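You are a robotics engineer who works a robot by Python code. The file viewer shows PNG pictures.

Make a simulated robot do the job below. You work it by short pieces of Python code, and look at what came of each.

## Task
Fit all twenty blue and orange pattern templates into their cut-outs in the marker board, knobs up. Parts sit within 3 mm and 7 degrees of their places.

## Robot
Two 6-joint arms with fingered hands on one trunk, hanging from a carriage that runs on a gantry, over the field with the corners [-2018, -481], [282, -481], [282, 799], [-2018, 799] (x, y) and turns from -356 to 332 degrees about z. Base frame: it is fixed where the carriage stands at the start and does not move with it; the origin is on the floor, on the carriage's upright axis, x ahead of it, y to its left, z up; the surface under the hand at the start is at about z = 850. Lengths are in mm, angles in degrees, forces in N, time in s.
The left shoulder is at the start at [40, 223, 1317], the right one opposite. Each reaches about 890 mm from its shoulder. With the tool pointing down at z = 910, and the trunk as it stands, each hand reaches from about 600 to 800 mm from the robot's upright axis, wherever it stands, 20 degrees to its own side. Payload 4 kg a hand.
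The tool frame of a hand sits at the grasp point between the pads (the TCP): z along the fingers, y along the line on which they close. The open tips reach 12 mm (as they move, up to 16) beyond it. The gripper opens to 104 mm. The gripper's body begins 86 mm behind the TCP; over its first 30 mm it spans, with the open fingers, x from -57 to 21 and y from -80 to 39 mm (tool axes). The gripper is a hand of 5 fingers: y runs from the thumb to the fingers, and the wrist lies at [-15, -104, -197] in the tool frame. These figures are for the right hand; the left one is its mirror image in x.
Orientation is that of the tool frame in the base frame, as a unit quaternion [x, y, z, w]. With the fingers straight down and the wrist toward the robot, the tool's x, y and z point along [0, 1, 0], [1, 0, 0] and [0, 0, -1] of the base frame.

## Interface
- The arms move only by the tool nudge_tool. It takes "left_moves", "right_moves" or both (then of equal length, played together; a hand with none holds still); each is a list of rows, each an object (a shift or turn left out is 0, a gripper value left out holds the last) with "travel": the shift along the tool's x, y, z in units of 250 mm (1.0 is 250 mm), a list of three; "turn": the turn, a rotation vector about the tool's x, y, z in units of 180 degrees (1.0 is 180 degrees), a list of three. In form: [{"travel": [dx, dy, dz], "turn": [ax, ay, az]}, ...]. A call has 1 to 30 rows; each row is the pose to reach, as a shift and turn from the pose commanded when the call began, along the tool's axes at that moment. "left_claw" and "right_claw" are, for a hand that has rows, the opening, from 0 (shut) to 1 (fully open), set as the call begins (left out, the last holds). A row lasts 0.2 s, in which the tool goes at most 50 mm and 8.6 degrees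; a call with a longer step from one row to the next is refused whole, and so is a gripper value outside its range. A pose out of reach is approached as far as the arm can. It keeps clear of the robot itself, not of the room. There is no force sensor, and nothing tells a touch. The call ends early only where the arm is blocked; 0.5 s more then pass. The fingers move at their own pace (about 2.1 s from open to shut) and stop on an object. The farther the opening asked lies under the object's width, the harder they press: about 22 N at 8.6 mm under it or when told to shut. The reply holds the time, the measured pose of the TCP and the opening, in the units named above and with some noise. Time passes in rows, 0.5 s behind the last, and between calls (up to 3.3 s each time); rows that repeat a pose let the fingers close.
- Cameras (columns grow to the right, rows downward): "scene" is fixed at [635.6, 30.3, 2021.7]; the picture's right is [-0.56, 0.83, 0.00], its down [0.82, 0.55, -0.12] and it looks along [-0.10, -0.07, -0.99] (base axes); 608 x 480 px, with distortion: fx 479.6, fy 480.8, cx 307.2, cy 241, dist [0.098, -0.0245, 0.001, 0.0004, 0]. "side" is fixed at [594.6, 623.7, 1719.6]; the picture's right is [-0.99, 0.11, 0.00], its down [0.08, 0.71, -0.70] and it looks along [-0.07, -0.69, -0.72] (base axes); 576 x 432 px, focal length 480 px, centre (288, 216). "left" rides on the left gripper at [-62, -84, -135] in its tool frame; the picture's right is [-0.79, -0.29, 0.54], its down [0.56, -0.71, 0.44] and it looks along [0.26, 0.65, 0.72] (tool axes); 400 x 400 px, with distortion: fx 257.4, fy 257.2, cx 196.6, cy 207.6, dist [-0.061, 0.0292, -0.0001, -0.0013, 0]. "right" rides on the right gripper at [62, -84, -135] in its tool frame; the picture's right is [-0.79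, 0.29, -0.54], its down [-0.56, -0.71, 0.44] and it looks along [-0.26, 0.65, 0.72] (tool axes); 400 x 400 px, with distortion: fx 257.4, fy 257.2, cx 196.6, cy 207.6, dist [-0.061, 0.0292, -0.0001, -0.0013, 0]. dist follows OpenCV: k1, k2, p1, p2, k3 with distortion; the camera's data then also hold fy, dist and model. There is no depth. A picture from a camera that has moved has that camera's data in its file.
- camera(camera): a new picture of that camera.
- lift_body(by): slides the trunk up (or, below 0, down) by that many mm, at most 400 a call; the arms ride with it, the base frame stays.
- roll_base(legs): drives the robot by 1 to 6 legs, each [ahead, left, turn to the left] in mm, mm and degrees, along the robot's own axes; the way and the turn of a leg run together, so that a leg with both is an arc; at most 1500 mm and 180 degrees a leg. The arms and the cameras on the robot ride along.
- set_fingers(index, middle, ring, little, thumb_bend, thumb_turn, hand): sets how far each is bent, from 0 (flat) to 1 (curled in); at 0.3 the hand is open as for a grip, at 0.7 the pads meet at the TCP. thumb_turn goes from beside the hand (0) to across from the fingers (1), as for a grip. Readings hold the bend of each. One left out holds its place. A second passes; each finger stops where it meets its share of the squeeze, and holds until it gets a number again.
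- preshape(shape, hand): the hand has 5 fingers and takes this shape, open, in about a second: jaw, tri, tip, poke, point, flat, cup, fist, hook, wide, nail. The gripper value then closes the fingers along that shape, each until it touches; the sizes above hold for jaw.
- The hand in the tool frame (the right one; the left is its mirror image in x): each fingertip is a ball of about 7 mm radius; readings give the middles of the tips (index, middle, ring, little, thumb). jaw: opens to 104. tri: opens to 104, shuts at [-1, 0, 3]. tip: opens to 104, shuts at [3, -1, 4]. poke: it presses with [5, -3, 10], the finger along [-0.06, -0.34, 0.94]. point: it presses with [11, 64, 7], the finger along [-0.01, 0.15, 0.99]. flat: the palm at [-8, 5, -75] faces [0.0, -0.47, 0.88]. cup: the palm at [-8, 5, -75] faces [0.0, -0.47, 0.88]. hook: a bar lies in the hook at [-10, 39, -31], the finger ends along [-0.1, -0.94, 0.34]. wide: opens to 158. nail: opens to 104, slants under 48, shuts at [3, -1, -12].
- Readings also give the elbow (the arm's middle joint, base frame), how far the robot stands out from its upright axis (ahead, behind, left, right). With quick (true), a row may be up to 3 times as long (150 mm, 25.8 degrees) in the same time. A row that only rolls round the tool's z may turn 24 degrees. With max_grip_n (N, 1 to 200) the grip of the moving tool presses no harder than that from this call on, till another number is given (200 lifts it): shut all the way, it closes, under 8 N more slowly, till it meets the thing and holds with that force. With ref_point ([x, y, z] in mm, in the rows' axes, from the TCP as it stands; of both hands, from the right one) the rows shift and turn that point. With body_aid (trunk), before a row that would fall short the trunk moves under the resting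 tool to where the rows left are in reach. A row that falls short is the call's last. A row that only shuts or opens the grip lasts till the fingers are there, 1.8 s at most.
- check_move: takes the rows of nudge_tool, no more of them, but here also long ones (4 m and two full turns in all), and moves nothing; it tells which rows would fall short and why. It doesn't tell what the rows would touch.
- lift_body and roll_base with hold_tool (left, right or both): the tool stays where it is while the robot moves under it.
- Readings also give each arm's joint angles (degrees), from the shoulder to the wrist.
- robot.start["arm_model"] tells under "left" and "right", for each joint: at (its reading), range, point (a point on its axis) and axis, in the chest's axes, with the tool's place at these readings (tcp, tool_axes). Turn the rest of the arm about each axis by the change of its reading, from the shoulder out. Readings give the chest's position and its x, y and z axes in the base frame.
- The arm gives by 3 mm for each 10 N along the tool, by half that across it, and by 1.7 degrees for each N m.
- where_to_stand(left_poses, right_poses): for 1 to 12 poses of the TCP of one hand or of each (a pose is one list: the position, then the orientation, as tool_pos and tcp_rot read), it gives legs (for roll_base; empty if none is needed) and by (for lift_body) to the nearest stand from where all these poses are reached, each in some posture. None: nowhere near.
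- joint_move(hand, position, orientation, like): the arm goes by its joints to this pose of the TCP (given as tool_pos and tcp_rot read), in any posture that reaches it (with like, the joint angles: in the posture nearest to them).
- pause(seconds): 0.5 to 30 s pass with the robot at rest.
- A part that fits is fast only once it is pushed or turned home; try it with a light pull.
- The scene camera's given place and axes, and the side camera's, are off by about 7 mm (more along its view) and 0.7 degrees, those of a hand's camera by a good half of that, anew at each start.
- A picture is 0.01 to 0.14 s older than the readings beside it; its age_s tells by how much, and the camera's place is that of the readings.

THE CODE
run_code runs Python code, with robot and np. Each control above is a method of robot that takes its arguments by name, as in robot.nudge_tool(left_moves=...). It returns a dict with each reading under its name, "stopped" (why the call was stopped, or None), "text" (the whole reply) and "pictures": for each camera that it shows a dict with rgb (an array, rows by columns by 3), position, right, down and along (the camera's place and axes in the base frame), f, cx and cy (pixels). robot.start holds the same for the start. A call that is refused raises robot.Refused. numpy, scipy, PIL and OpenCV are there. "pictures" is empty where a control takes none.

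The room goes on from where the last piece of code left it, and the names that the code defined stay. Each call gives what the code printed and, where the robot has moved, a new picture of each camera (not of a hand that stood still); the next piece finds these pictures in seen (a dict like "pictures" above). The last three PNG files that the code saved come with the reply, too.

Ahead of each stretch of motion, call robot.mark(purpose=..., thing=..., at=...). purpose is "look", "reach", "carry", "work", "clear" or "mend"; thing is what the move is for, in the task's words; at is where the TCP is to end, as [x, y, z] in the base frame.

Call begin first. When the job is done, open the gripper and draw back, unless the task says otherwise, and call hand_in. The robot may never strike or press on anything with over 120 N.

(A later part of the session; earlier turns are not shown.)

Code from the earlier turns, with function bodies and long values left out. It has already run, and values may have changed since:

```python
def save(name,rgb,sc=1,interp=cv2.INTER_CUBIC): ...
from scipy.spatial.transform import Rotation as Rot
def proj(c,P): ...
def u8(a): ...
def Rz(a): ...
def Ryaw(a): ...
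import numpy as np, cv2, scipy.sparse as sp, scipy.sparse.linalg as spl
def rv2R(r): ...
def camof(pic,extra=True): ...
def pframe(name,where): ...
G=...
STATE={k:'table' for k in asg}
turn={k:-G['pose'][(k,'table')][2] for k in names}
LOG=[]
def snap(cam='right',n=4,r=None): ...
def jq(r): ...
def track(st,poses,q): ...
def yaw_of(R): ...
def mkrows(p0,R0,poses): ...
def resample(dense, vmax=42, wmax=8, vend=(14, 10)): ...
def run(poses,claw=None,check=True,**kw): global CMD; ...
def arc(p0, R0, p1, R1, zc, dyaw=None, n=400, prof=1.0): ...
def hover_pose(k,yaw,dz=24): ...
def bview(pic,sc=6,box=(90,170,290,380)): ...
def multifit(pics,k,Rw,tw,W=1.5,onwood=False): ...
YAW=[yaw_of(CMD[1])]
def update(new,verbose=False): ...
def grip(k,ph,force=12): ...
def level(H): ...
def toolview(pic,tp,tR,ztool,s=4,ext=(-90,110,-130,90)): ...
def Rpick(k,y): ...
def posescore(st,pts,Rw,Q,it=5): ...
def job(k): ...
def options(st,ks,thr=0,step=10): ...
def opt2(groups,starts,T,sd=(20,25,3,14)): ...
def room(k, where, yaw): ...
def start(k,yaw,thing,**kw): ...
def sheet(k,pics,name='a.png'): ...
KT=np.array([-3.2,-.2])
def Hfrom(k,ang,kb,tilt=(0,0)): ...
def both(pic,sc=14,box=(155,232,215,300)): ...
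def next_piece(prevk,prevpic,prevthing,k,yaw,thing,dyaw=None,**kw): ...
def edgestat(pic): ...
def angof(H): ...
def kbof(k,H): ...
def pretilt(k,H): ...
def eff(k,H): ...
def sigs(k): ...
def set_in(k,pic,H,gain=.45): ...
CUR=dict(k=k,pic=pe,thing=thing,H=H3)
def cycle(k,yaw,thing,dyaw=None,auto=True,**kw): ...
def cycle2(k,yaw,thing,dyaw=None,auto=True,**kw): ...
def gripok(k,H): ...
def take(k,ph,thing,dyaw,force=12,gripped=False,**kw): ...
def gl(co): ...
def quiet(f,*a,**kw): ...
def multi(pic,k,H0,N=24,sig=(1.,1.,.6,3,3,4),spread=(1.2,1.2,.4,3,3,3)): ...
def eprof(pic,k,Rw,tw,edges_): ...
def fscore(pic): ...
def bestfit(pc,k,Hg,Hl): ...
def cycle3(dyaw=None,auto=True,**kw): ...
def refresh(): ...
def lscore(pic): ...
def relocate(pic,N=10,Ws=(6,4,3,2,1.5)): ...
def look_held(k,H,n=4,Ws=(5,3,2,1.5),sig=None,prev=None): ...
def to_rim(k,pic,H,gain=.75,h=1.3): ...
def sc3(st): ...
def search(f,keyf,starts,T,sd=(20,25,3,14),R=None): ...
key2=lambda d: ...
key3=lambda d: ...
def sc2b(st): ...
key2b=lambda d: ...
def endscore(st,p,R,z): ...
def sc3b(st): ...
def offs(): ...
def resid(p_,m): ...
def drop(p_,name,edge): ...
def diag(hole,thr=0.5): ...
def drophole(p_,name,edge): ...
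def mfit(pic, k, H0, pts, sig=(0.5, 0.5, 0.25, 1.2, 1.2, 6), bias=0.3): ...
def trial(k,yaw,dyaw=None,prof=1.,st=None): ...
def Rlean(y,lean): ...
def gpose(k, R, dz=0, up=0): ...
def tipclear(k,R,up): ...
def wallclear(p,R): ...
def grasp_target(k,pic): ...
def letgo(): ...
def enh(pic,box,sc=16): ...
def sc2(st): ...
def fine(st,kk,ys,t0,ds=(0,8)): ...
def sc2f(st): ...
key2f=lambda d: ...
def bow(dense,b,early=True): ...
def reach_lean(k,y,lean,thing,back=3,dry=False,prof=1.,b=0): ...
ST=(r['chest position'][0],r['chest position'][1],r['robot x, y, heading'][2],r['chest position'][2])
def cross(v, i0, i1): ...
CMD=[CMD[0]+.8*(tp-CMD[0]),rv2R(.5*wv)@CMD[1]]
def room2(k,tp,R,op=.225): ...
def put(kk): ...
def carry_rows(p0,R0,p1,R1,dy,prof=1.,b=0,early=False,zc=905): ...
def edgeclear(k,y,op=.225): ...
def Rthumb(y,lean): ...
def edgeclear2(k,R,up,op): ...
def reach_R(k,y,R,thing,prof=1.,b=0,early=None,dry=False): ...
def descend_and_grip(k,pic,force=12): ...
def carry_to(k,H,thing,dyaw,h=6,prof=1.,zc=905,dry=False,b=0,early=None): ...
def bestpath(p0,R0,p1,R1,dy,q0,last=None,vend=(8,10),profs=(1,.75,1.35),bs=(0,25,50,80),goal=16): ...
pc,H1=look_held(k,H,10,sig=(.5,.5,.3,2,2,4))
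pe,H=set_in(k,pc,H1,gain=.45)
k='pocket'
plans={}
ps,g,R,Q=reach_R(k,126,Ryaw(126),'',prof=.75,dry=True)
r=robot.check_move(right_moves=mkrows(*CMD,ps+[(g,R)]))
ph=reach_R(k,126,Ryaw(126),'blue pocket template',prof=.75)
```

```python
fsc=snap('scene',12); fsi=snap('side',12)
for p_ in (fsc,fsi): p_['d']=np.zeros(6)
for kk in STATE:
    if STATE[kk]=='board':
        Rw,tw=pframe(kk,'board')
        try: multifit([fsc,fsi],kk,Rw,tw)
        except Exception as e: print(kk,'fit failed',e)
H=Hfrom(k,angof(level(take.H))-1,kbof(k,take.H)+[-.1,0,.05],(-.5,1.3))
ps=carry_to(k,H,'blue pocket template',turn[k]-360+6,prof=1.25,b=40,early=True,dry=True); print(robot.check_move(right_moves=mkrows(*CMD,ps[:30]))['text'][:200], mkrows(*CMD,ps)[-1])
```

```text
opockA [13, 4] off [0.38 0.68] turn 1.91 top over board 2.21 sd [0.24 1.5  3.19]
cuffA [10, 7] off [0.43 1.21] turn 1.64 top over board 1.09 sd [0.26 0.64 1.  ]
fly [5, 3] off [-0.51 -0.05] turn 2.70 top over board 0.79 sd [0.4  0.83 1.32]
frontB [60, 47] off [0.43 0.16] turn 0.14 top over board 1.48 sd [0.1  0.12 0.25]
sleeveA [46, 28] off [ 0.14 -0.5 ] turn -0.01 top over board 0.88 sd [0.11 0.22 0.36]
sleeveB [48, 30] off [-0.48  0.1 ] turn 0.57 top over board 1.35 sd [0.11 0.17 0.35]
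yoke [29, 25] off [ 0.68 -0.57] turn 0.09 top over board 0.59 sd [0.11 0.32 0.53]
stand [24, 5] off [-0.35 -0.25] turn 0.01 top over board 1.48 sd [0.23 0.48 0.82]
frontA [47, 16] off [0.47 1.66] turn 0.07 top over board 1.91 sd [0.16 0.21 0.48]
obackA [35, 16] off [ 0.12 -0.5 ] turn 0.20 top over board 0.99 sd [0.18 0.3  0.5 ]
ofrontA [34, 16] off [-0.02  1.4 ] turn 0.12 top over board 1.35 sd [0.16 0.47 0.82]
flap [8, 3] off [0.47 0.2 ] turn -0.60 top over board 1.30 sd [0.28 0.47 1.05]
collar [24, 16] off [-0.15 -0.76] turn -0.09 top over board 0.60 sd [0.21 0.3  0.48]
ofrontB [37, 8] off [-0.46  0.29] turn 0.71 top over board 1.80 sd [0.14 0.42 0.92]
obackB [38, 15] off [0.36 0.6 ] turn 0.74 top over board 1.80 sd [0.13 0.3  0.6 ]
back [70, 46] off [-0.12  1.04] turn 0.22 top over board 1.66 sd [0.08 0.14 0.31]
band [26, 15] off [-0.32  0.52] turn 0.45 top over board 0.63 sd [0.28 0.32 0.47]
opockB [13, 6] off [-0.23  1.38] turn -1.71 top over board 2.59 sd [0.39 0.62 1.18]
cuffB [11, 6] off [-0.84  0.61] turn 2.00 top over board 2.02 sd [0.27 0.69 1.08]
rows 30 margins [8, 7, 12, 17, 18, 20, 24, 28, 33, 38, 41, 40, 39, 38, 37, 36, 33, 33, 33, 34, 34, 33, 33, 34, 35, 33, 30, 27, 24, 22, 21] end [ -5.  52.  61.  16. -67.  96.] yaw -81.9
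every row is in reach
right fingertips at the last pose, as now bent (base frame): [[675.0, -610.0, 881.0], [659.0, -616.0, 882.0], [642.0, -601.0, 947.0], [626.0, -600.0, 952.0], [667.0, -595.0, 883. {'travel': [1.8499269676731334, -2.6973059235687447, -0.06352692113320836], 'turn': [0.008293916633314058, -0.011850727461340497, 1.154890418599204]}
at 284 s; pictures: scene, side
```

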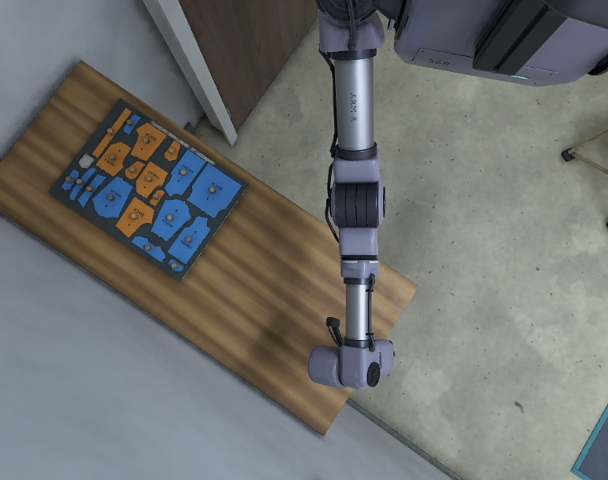

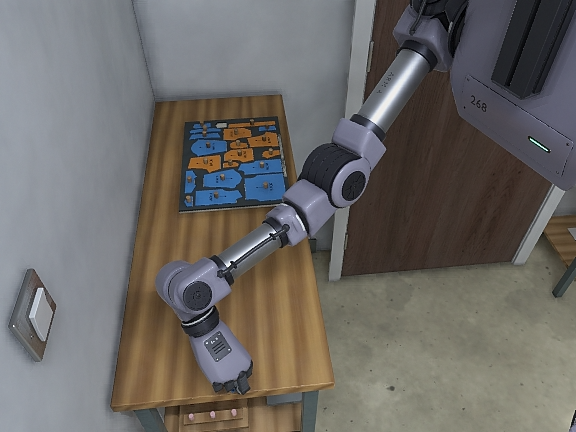

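```python
carry_to(k,H,'blue pocket template',turn[k]-360+6,prof=1.25,b=40,early=True)
pc,H1=look_held(k,H,12,sig=(.5,.5,.3,1.2,1.2,4)); CUR.update(pic=pc,H=H1); edgestat(pc); save('a.png',both(pc,12,(155,238,218,308))); save('b.png',bview(pc,3.6,(0,100,400,400)))
```

```text
rows 30 margins [8, 7, 12, 17, 18, 20, 24, 28, 33, 38, 41, 40, 39, 38, 37, 36, 33, 33, 33, 34, 34, 33, 33, 34, 35, 33, 30, 27, 24, 22, 21] end [ -5.  52.  61.  16. -67.  96.] yaw -81.9
t 290.1 rows 30 tcp [ 667.4 -604.   885.6] yaw -81.7 err [-0.4  1.7  1. ] [0.29 0.19 0.16] open 4.5 stopped None
[[5.9, 4.4, 1.9], [-9.9, 10.2, 3.4], [0.5, -8.9, 2.1]]
 located: n 453 mad 0.19 tool [ 667.16 -605.16  884.57] yaw -81.63 tilt [0.41 1.03] minus cmd [-0.6   0.54 -0.02] 0.27
 piece pocket n 21 mad 0.38 moved [-0.68 -0.06  0.07] [-0.06  0.52 -1.42] sd [0.25 0.34 0.29] [1.16 1.13 2.22]
 knob base in tool [-5.18  0.56 12.76] tilt in tool [0.01 1.33] turn in tool 80.48
 off [-1.44  0.55] turn -1.16 worst corner 1.91 underside over floor 10.04..10.46
   {1: [0.0, (0, 1, 0.04), (1, 2, 0.15)], 2: [3.5, (0, 6, -0.76), (1, 5, 0.24)], 3: [4.0, (1, 7, 0.15)]}
at 290 s; pictures: scene, right, side, a.png, b.png
```

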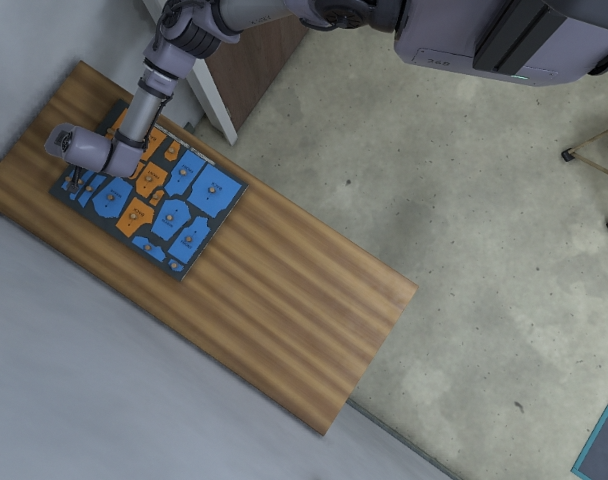

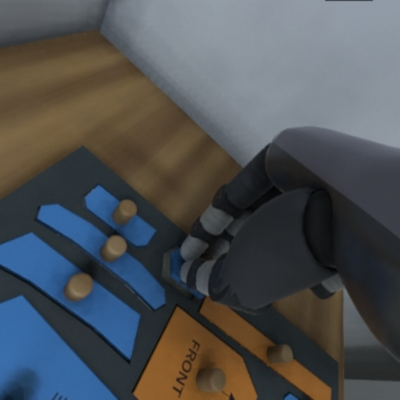

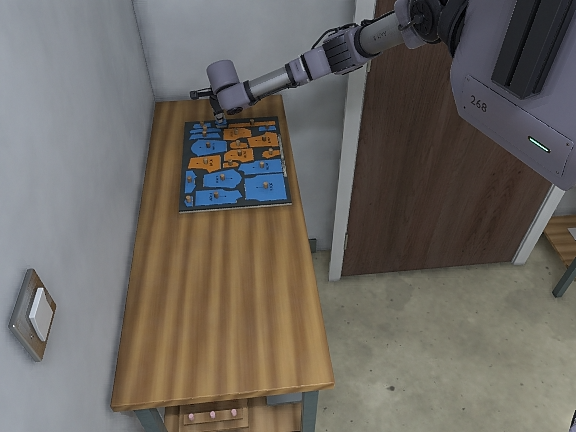

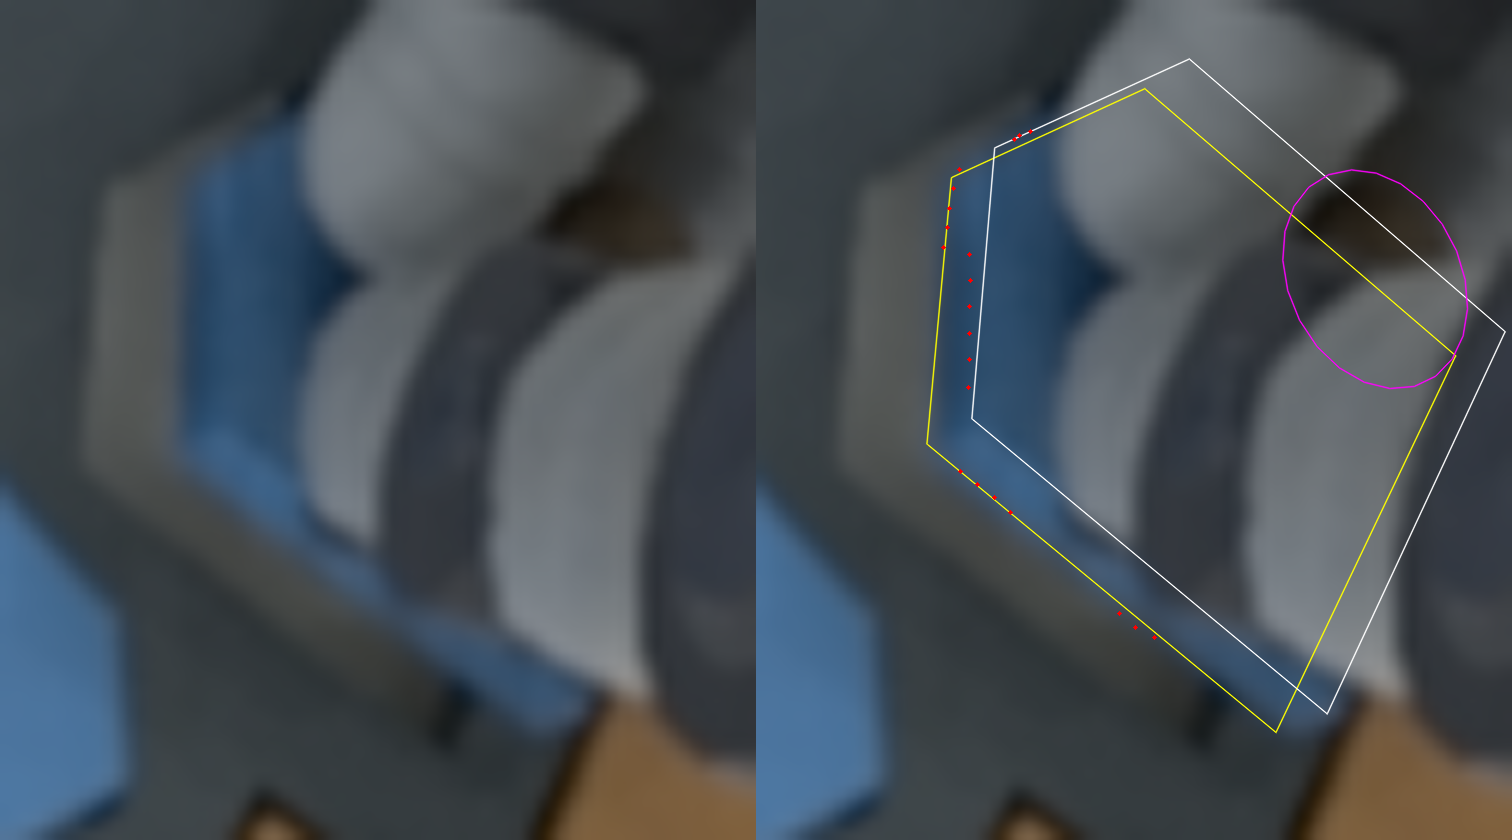

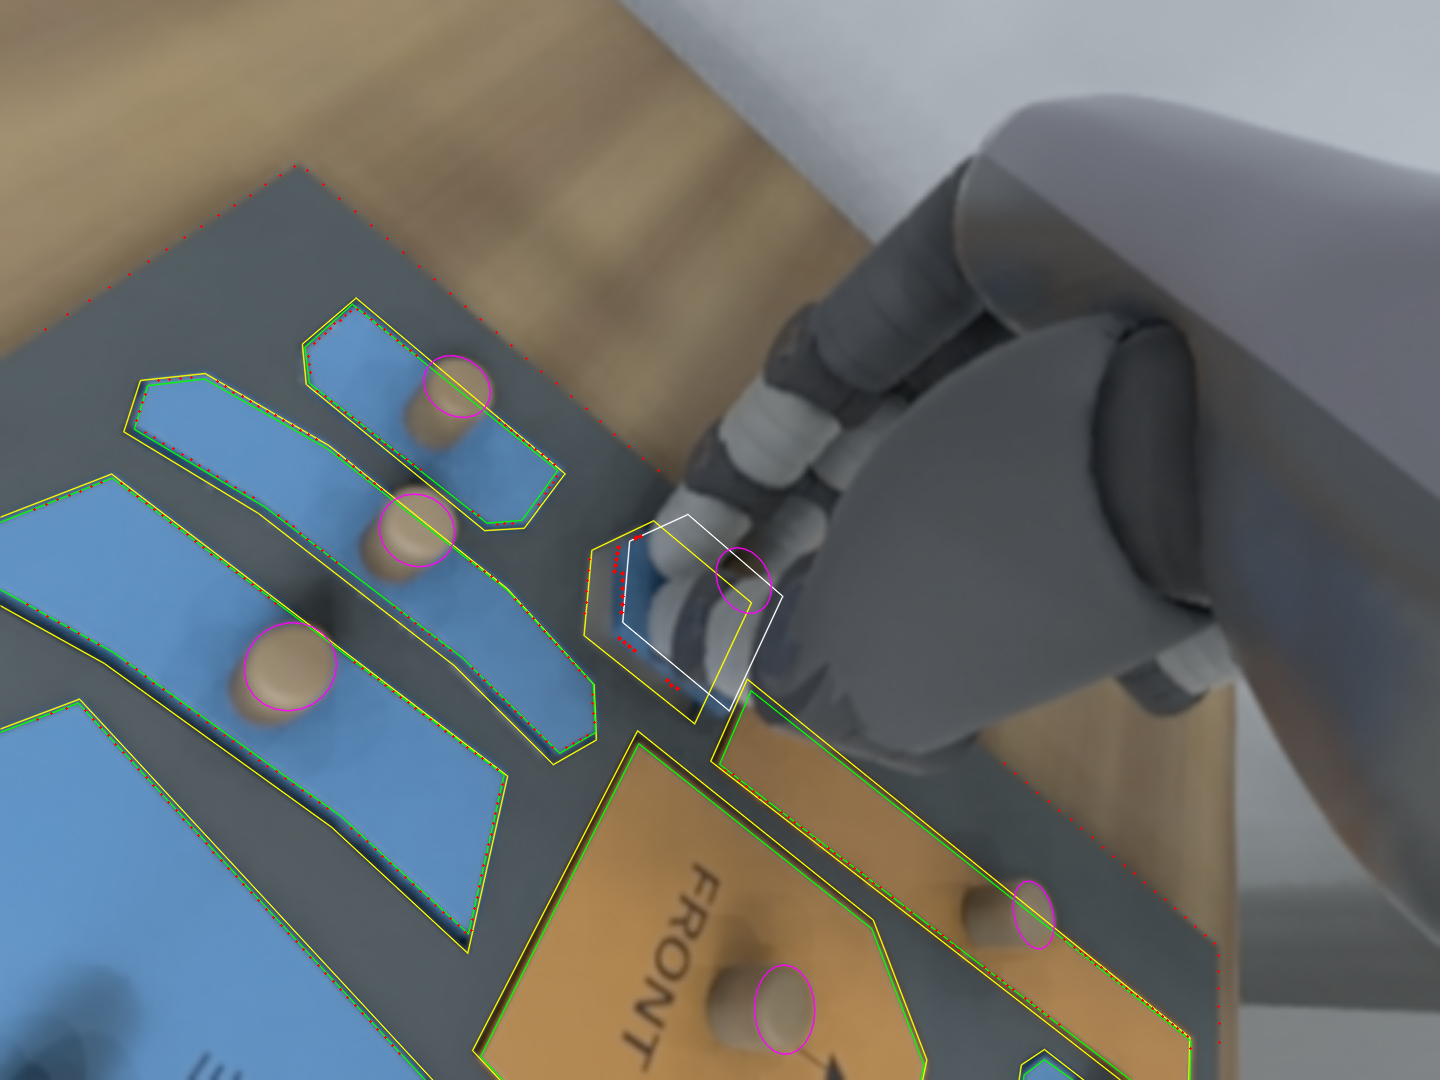

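```python
a=pc['img']; chb=a[...,2]-a[...,0]; pts=[]
for y_ in (255,259,263,267,271,274): pts.append((2,0,(cross(chb[y_],166,173),y_)))
for x_ in (173,175,177,179,191,194,197):
    yc=276.2+(x_-170)*(299-276.2)/(199-170); y0=int(round(yc)); pts.append((3,0,(x_,cross(chb[:,x_],y0-3,y0+4))))
for x_ in (174,176): pts.append((1,5,(x_,cross(chb[:,x_],245,254))))
print([(e,np.round(u_,1).tolist()) for e,z,u_ in pts])
H1=mfit(pc,k,Hfrom(k,82.5,(-4.6,.6,12.8),(-.3,1)),pts,sig=(.7,.7,.25,1.2,1.2,6),bias=.3); save('a.png',both(pc,12,(155,238,218,308)))
```

```text
[(2, [170.1, 255.0]), (2, [170.0, 259.0]), (2, [169.9, 263.0]), (2, [169.8, 267.0]), (2, [169.6, 271.0]), (2, [169.5, 274.0]), (3, [173.0, 278.7]), (3, [175.0, 280.2]), (3, [177.0, 281.7]), (3, [179.0, 283.2]), (3, [191.0, 293.2]), (3, [194.0, 295.0]), (3, [197.0, 297.0]), (1, [174.0, 250.2]), (1, [176.0, 248.9])]
res [ 0.14  0.03 -0.05 -0.2  -0.21 -0.3   0.1   0.08 -0.03 -0.03  0.47  0.09
 -0.21  0.09  0.36] sd [0.14 0.15 0.24 1.12 1.12 0.75]
 knob base in tool [-5.33  0.63 12.72] tilt in tool [-1.11  1.53] turn in tool 82.84
 off [-1.48  0.49] turn 1.22 worst corner 1.92 underside over floor 10.00..10.53
at 290 s; pictures: a.png
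```

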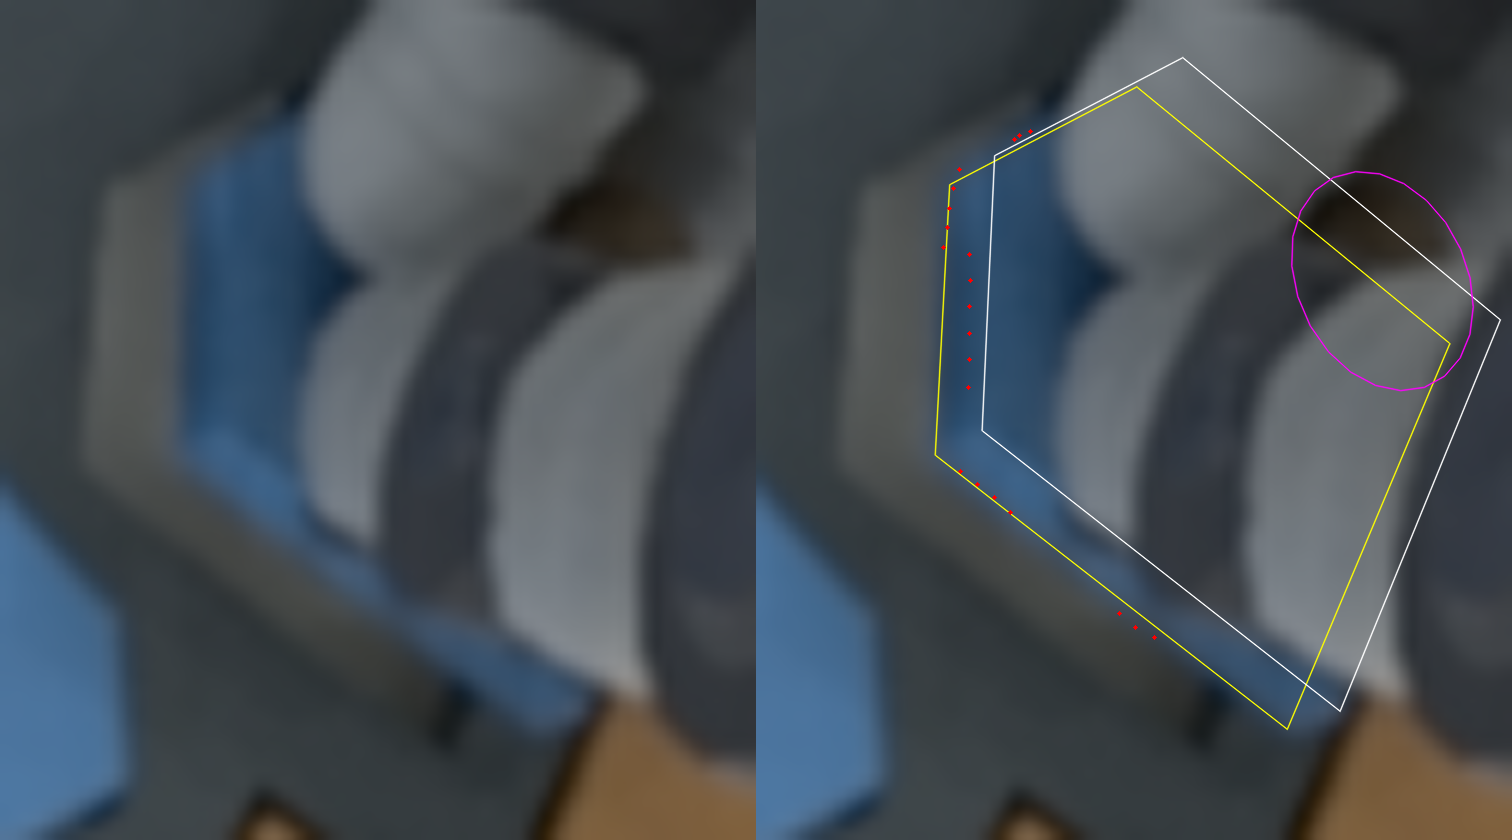

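```python
H1=Hfrom(k,82.7,(-5.2,.62,12.75),(-.7,1.3)); pe,H=set_in(k,pc,H1,gain=.45); CUR.update(k=k,pic=pe,H=H); edgestat(pe); save('a.png',both(pe,12,(155,238,218,308))); print(room2(k,*CMD))
```

```text
t 291.0 rows 3 tcp [ 669.4 -605.   875.1] yaw -82.6 err [0.5 0.9 1.1] [-0.35  0.09  0.16] open 3.5 stopped None
 located: n 439 mad 0.23 tool [ 669.27 -606.38  874.18] yaw -82.62 tilt [0.62 1.59] minus cmd [ 0.38 -0.49  0.17] 0.19
 piece pocket n 14 mad 0.38 moved [-0.04  0.19 -0.07] [0.23 0.56 0.31] sd [0.3  0.43 0.37] [1.88 1.87 1.69]
 knob base in tool [-5.3   0.37 12.82] tilt in tool [-0.17  1.59] turn in tool 83.02
 off [ 0.45 -0.56] turn 0.39 worst corner 0.85 underside over floor -0.38..-0.01
   {1: [0.0, (0, 2, 0.48)], 2: [0.7, (0, 8, -0.21), (1, 3, 0.03)], 3: [1.4, (1, 1, -1.31)]}
[32.9, 49.9, 29.0]
at 291 s; pictures: scene, right, side, a.png
```

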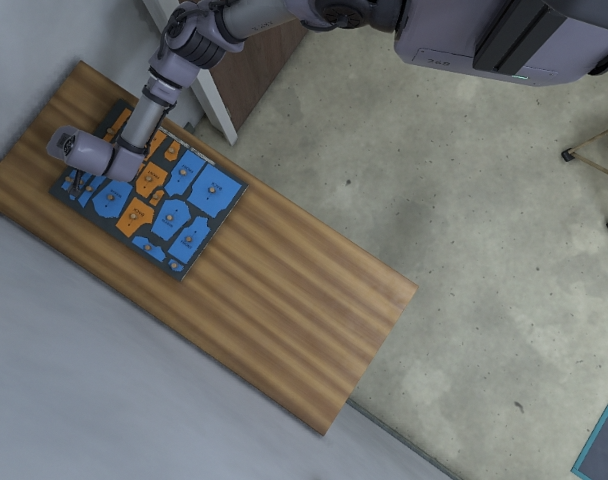

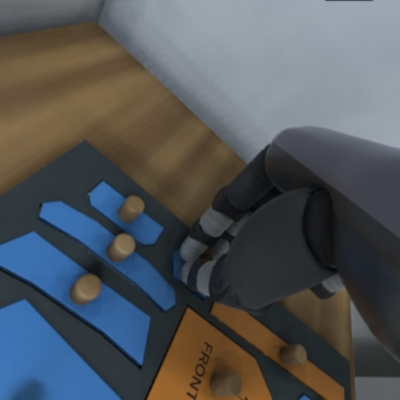

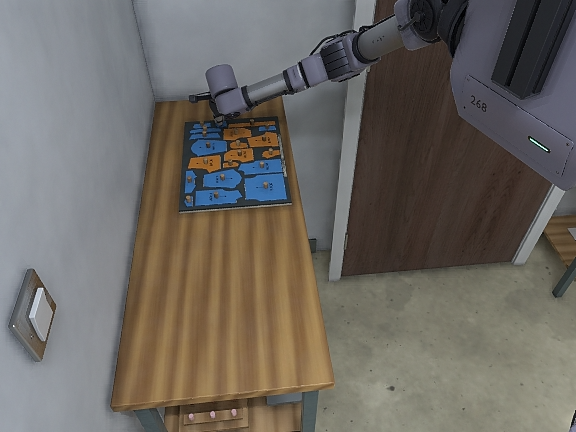

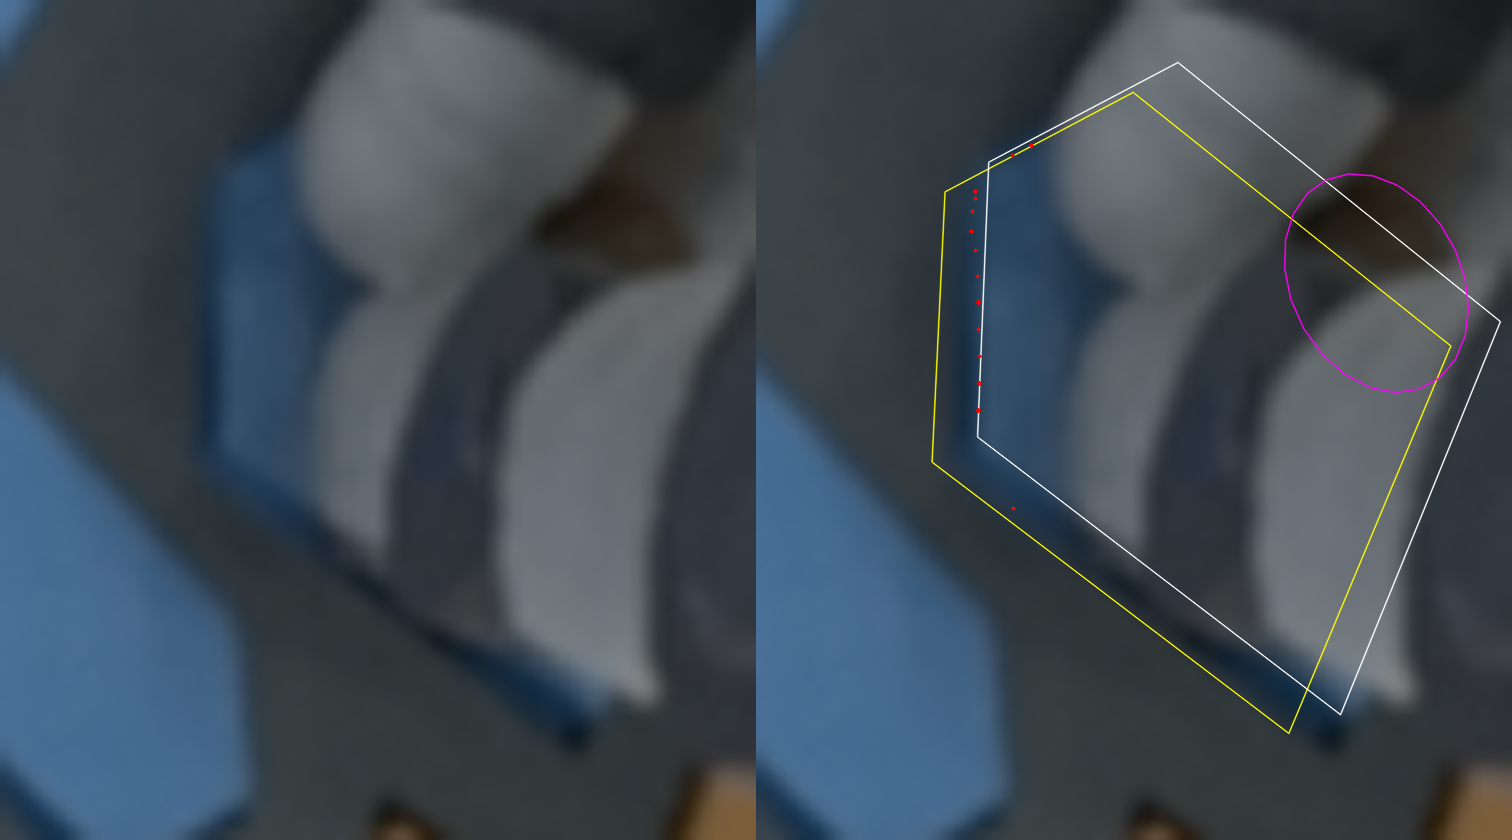

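```python
letgo(); save('a.png',both(CUR['rel'],9,(145,215,230,315)))
p0=CMD[0].copy(); R0=CMD[1].copy(); R1=Ryaw(yaw_of(R0)); wv=Rot.from_matrix(R1@R0.T).as_rotvec(); end=np.array([-10,110,140.])
dense=[(p0+np.r_[end[:2]*smoothf,end[2]*s],rv2R(wv*smoothf)@R0) for s in np.linspace(0,1,200) for smoothf in [max(0,(s-.25)/.75)**1.6]]
ps=resample(dense,vend=(8,12)); sc,Q=track(ST,ps,jq(LOG[-1])); print(sc.round(0))
r=robot.check_move(right_moves=mkrows(*CMD,ps)); print(r['text'][:120])
```

```text
t 292.4 rows 1 tcp [ 669.3 -605.1  875.1] yaw -82.6 err [0.4 0.8 1.1] [-0.35  0.09  0.16] open 24.3 stopped None
 located: n 420 mad 0.27 tool [ 669.2  -606.55  874.16] yaw -82.61 tilt [0.62 1.63] minus cmd [ 0.32 -0.66  0.15] 0.20
 piece pocket n 21 mad 0.12 moved [-0.35  0.5  -0.29] [0.46 0.13 0.7 ] sd [0.31 0.62 0.81] [1.22 1.38 1.63]
 off [0.07 0.06] turn 1.09 worst corner 0.43 underside over floor -0.42..-0.15
[ 22.  25.  30. -99. -99. -99. -99.]
right hand would fall short: row 4, 5, 6, 7 (row 4: the arm can't take that pose from this posture; short by 4.0 mm and
at 292 s; pictures: scene, right, side, a.png
```

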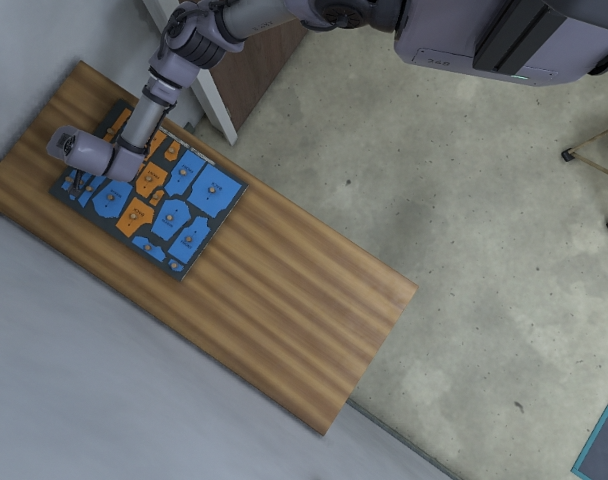

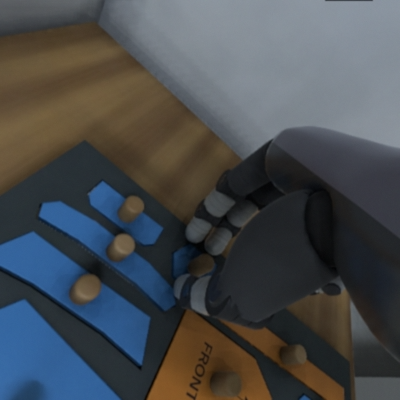

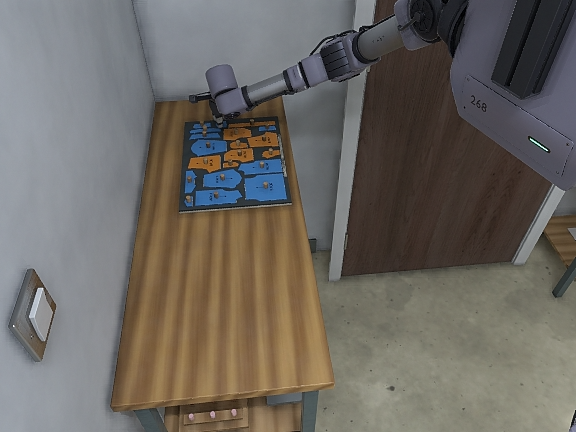

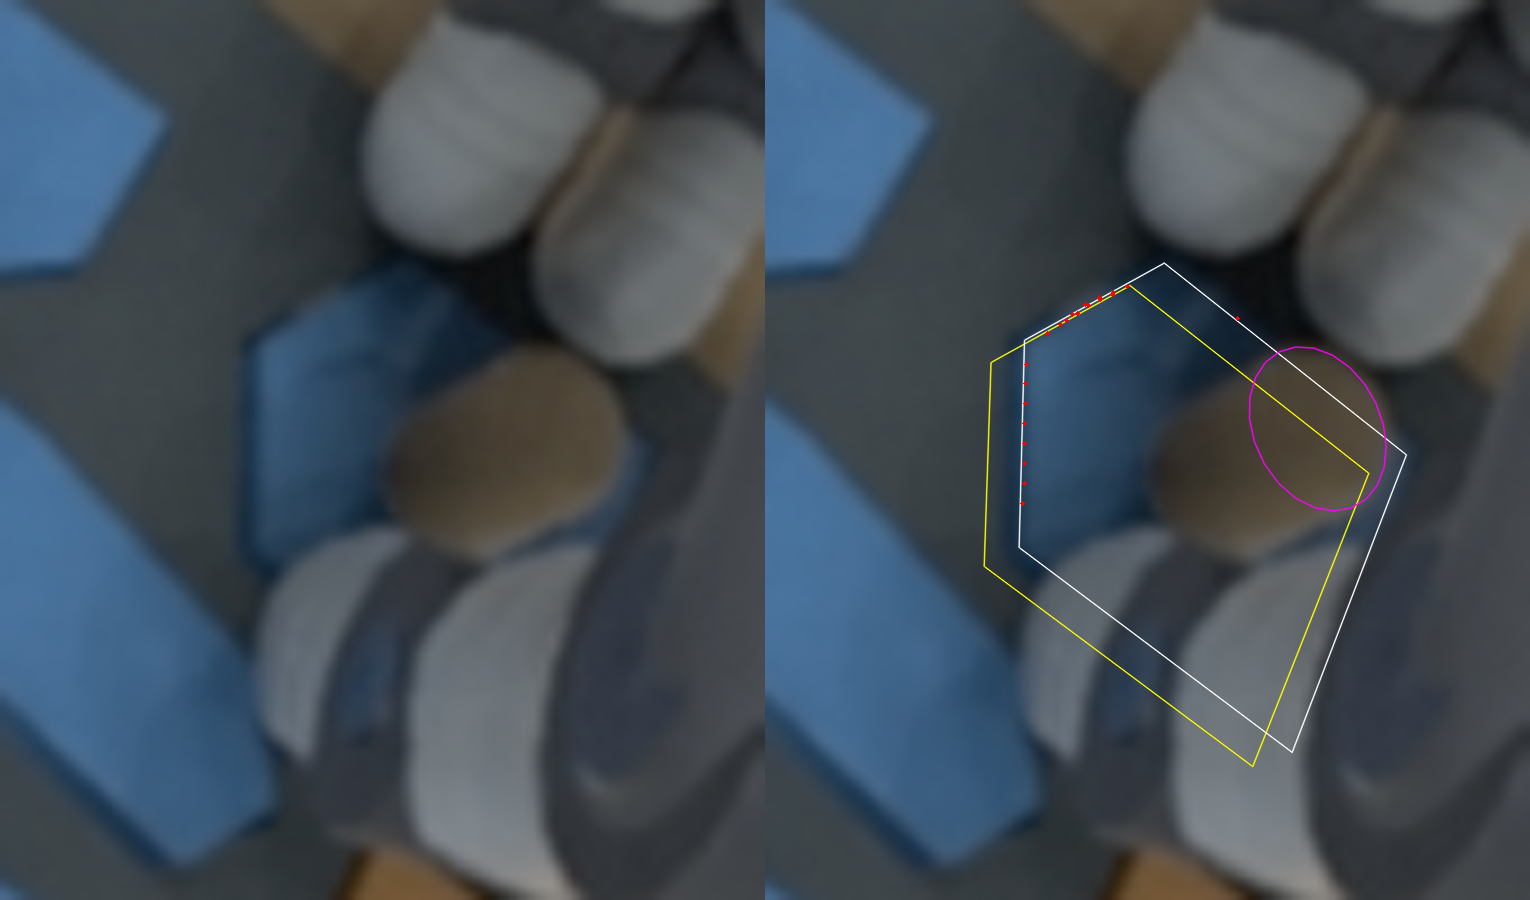

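```python
best=None
for end,ye in (((700,-120,980),-60),((700,-80,980),-45),((720,-100,960),-60)):
    for b in (0,30,60):
        ps=resample(bow(arc(*CMD,np.array(end,float),Ryaw(ye),912,ye-YAW[0]),b,None),vend=(8,12)); sc,Q=track(ST,ps,jq(LOG[-1])); print(end,ye,b,len(ps),sc.round(0).astype(int).tolist())
        if best is None or sc.min()>best[0]+3: best=(sc.min(),ps,end)
ps=best[1]; print(best[2],[p[0].round(0).tolist() for p in ps[:5]]); print(robot.check_move(right_moves=mkrows(*CMD,ps))['text'][:100])
```

```text
(700, -120, 980) -60 0 15 [22, 26, 30, 32, 27, 22, 18, 14, 12, 11, 10, 11, 12, 12, 13]
(700, -120, 980) -60 30 15 [22, 26, 28, 30, 27, 23, 20, 17, 14, 13, 12, 12, 12, 13, 13]
(700, -120, 980) -60 60 15 [22, 25, 26, 27, 29, 25, 22, 20, 17, 15, 14, 13, 13, 13, 13]
(700, -80, 980) -45 0 16 [22, 26, 30, 33, 29, 25, 21, 18, 16, 15, 15, 16, 17, 15, 8, 4]
(700, -80, 980) -45 30 16 [22, 26, 28, 31, 29, 26, 23, 20, 18, 17, 17, 17, 18, 16, 8, 4]
(700, -80, 980) -45 60 16 [22, 25, 27, 28, 30, 28, 25, 23, 21, 20, 19, 19, 19, 18, 9, 4]
(720, -100, 960) -60 0 15 [22, 26, 30, 31, 26, 22, 18, 16, 14, 13, 14, 14, 15, 16, 13]
(720, -100, 960) -60 30 15 [22, 26, 28, 30, 27, 24, 21, 18, 17, 16, 15, 16, 16, 17, 13]
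(720, -100, 960) -60 60 16 [22, 25, 26, 27, 27, 27, 25, 23, 21, 19, 18, 17, 17, 17, 17, 13]
(700, -120, 980) [[669.0, -606.0, 890.0], [670.0, -595.0, 913.0], [672.0, -556.0, 919.0], [675.0, -517.0, 924.0], [677.0, -478.0, 930.0]]
every row is in reach
right fingertips at the last pose, as now bent (base frame): [[716.0, -133.0,
at 292 s; pictures: scene, side
```

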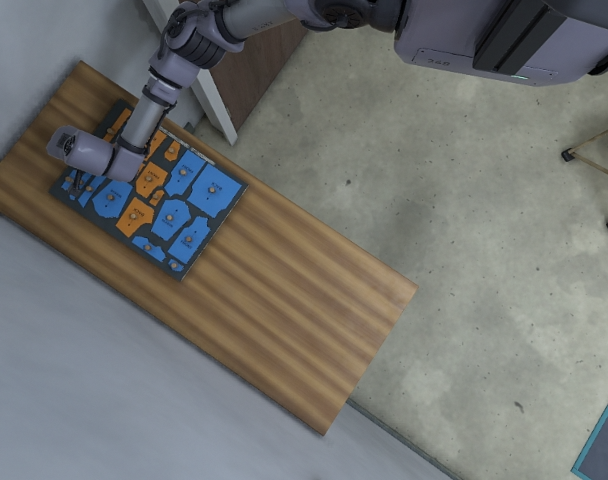

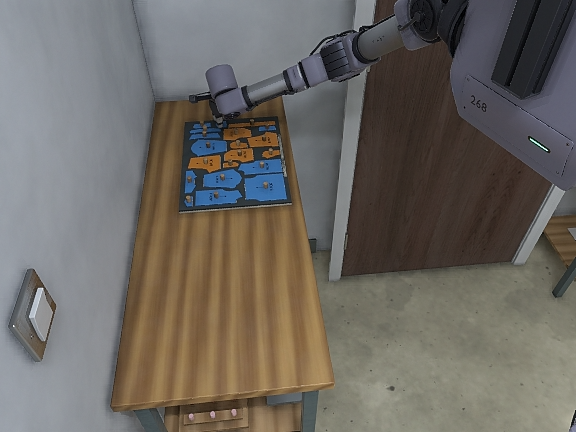

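```python
ps=resample(bow(arc(*CMD,np.array([700,-120,980.]),Ryaw(-60),914,-60-YAW[0]),30,None),vend=(8,12)); assert track(ST,ps,jq(LOG[-1]))[0].min()>8
robot.mark(purpose='clear',thing='blue pocket template',at=[700.,-120.,980.])
run(ps,claw=1.0); YAW[0]=-60
fsc=snap('scene',12); fsi=snap('side',12)
for p_ in (fsc,fsi): p_['d']=np.zeros(6)
for kk in STATE:
    assert STATE[kk]=='board'
    Rw,tw=pframe(kk,'board')
    try: multifit([fsc,fsi],kk,Rw,tw)
    except Exception as e: print(kk,'fit failed',e)
print(offs())
# rectified top view of the board from the scene camera, and a zoom of the side view
c=camof(fsc); xs=np.arange(480,785,.3); ys=np.arange(-642,-240,.3); X=np.stack(list(np.meshgrid(xs[::-1],ys[::-1],indexing='ij'))+[np.full((len(xs),len(ys)),G['zt']+G['hf']+G['th'])],-1); U=proj(c,X.reshape(-1,3)).reshape(len(xs),len(ys),2).astype(np.float32)
save('a.png',u8(cv2.remap((255*(fsc['img']/255)**.8).astype(np.float32),U[...,0],U[...,1],cv2.INTER_CUBIC)))
save('b.png',u8(cv2.resize(fsi['img'][108:222,170:302],None,fx=10,fy=10,interpolation=cv2.INTER_CUBIC)))
```

```text
t 295.8 rows 15 tcp [ 700.6 -120.   981.5] yaw -60.1 err [0.6 0.  1.5] [ 0.11  0.03 -0.09] open 97.1 stopped None
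opockA [11, 2] off [0.41 0.41] turn 1.85 top over board 1.91 sd [0.27 1.29 2.65]
cuffA [10, 7] off [0.44 1.1 ] turn 1.85 top over board 0.95 sd [0.25 0.63 0.99]
fly [6] off [-0.63  3.05] turn 2.36 top over board 8.35 sd [ 0.46  8.85 22.5 ]
frontB [60, 3] off [0.38 0.44] turn 0.14 top over board 2.68 sd [0.13 0.42 1.45]
sleeveA [46, 14] off [ 0.14 -0.37] turn 0.07 top over board 1.11 sd [0.12 0.27 0.49]
sleeveB [48] off [-0.5   0.91] turn 0.57 top over board 3.62 sd [0.13 0.78 2.28]
yoke [29] off [-0.21  2.43] turn 0.12 top over board 9.45 sd [0.56 1.94 5.6 ]
stand [24, 6] off [-0.4  -0.34] turn -0.07 top over board 1.30 sd [0.23 0.48 0.82]
pocket [11, 5] off [-0.65  0.3 ] turn 1.93 top over board 1.21 sd [0.24 0.98 1.56]
frontA [47, 12] off [0.46 1.66] turn 0.07 top over board 1.82 sd [0.18 0.23 0.53]
obackA [36, 14] off [ 0.11 -0.42] turn 0.15 top over board 1.13 sd [0.18 0.31 0.53]
ofrontA [32, 17] off [-0.08  2.01] turn -0.08 top over board 2.48 sd [0.17 0.6  1.07]
flap [8, 3] off [0.76 0.05] turn -0.70 top over board 1.29 sd [0.35 0.51 1.06]
collar [24, 14] off [-0.18 -0.7 ] turn -0.13 top over board 0.68 sd [0.21 0.31 0.49]
ofrontB [37, 5] off [-0.46  0.1 ] turn 0.63 top over board 1.26 sd [0.14 0.61 1.4 ]
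obackB [38, 6] off [0.45 0.17] turn 0.78 top over board 0.70 sd [0.14 0.36 0.76]
back [70, 15] off [-0.23  0.94] turn 0.30 top over board 1.16 sd [0.09 0.16 0.4 ]
band [24, 17] off [-0.03  0.58] turn 0.42 top over board 0.74 sd [0.34 0.32 0.46]
opockB [13, 7] off [-0.23  1.29] turn -1.57 top over board 2.36 sd [0.37 0.56 1.05]
cuffB [11, 6] off [-0.64  0.67] turn 1.96 top over board 2.12 sd [0.28 0.75 1.19]
{'opockA': [0.74, -0.22, 1.84], 'cuffA': [0.7, 0.35, 1.86], 'fly': [-0.39, 0.23, 2.09], 'frontB': [0.67, -0.02, 0.03], 'sleeveA': [0.39, -0.57, -0.21], 'sleeveB': [-0.44, 0.01, 0.16], 'yoke': [0.78, -0.54, 0.11], 'stand': [-0.07, -0.57, 0.03], 'pocket': [-0.09, -0.23, 3.4], 'frontA': [0.23, 1.15, -0.0], 'obackA': [0.08, -0.81, 0.32], 'ofrontA': [-0.01, 0.93, 0.19], 'flap': [0.77, -0.07, 0.41], 'collar': [-0.01, -0.6, 0.01], 'ofrontB': [-0.53, -0.23, 0.86], 'obackB': [0.59, -0.14, 0.34], 'back': [-0.21, 0.88, 0.3], 'band': [-0.38, 0.41, 0.4], 'opockB': [-0.04, 0.57, -0.91], 'cuffB': [-0.44, 0.16, 1.91]}
at 310 s; pictures: scene, right, side, a.png, b.png
```

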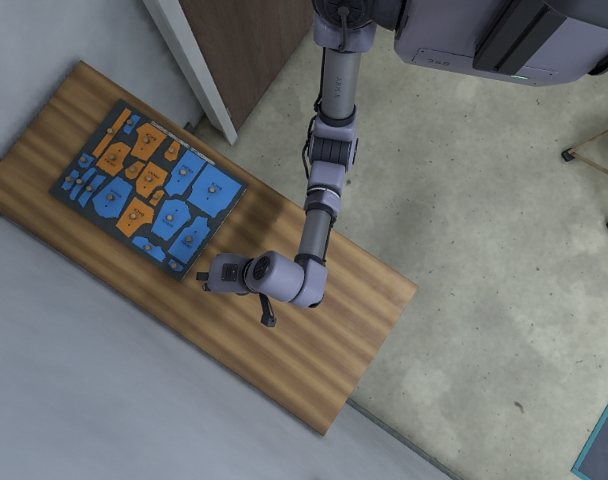

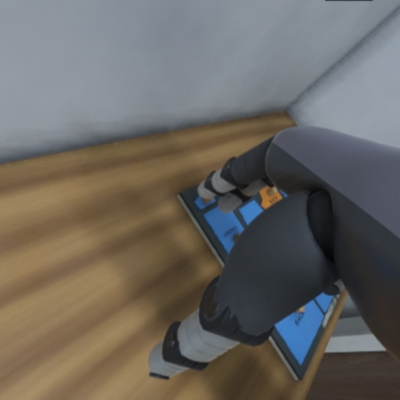

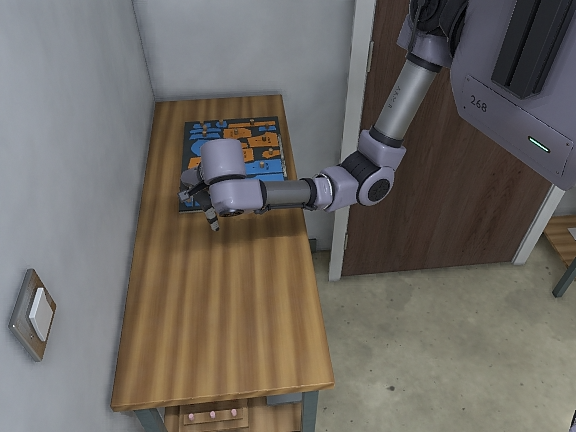

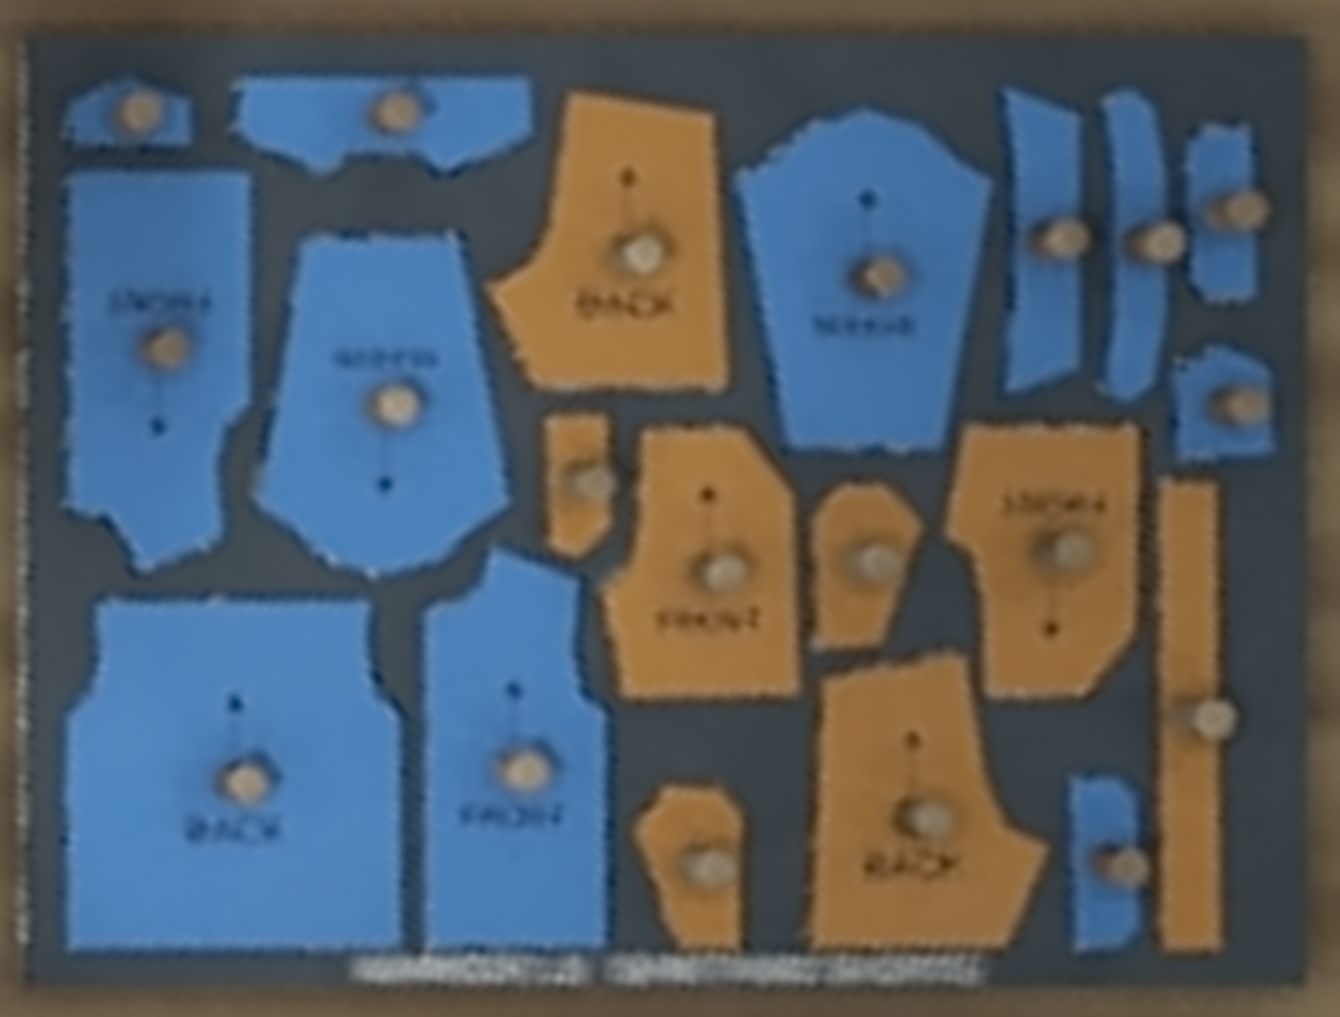

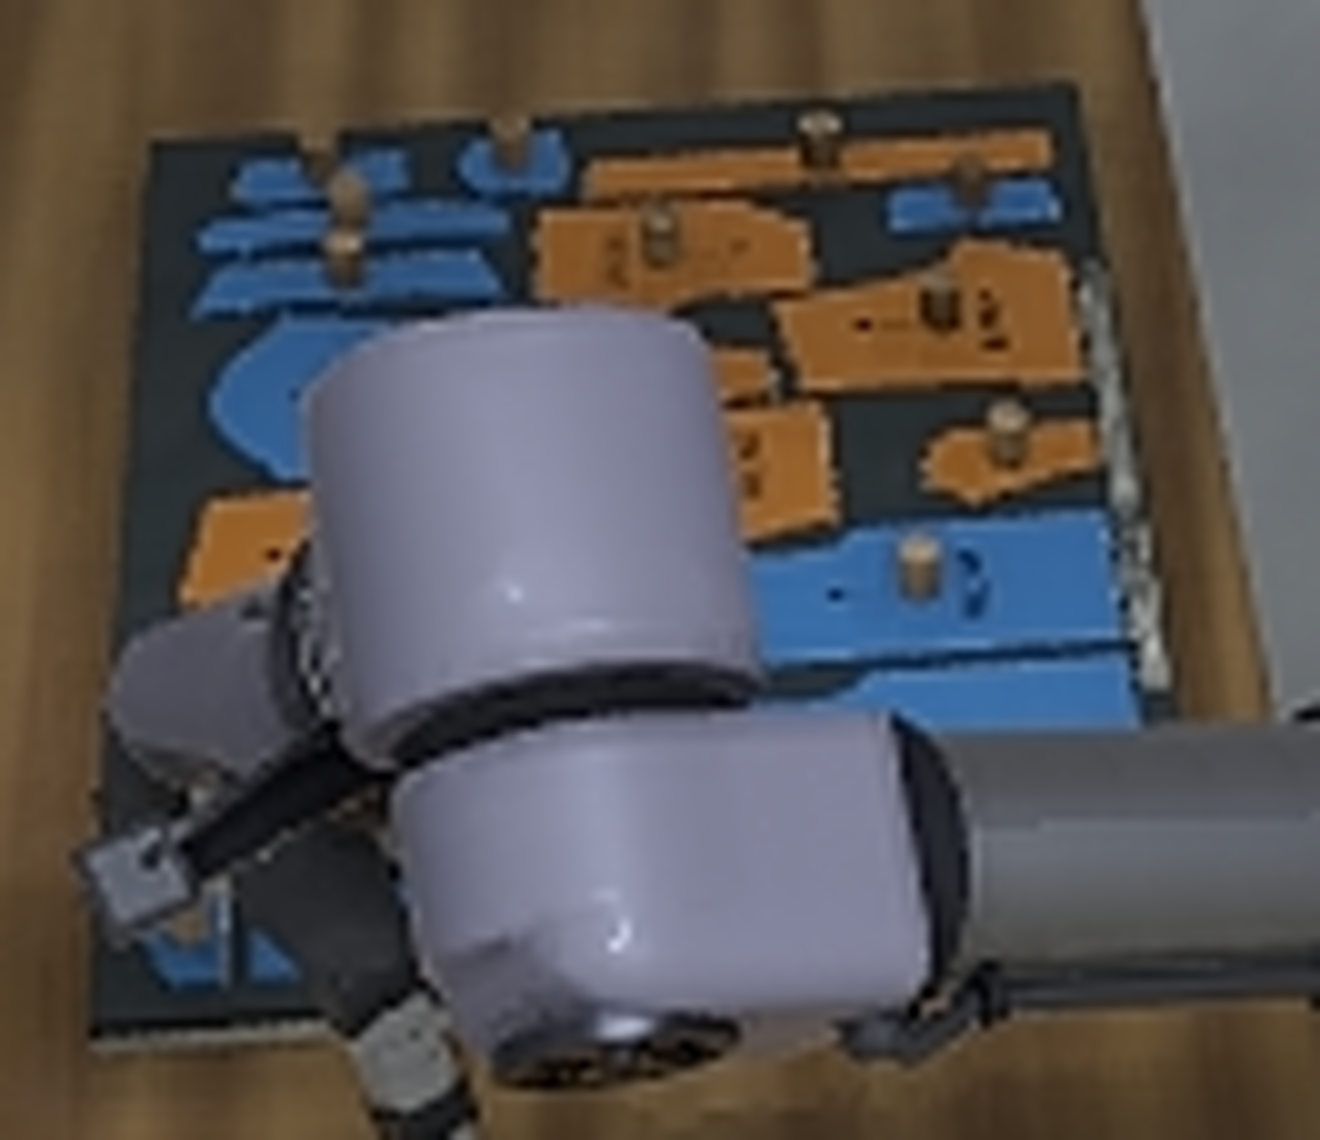

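Request:
hand_in()

```text
Handed in.
```

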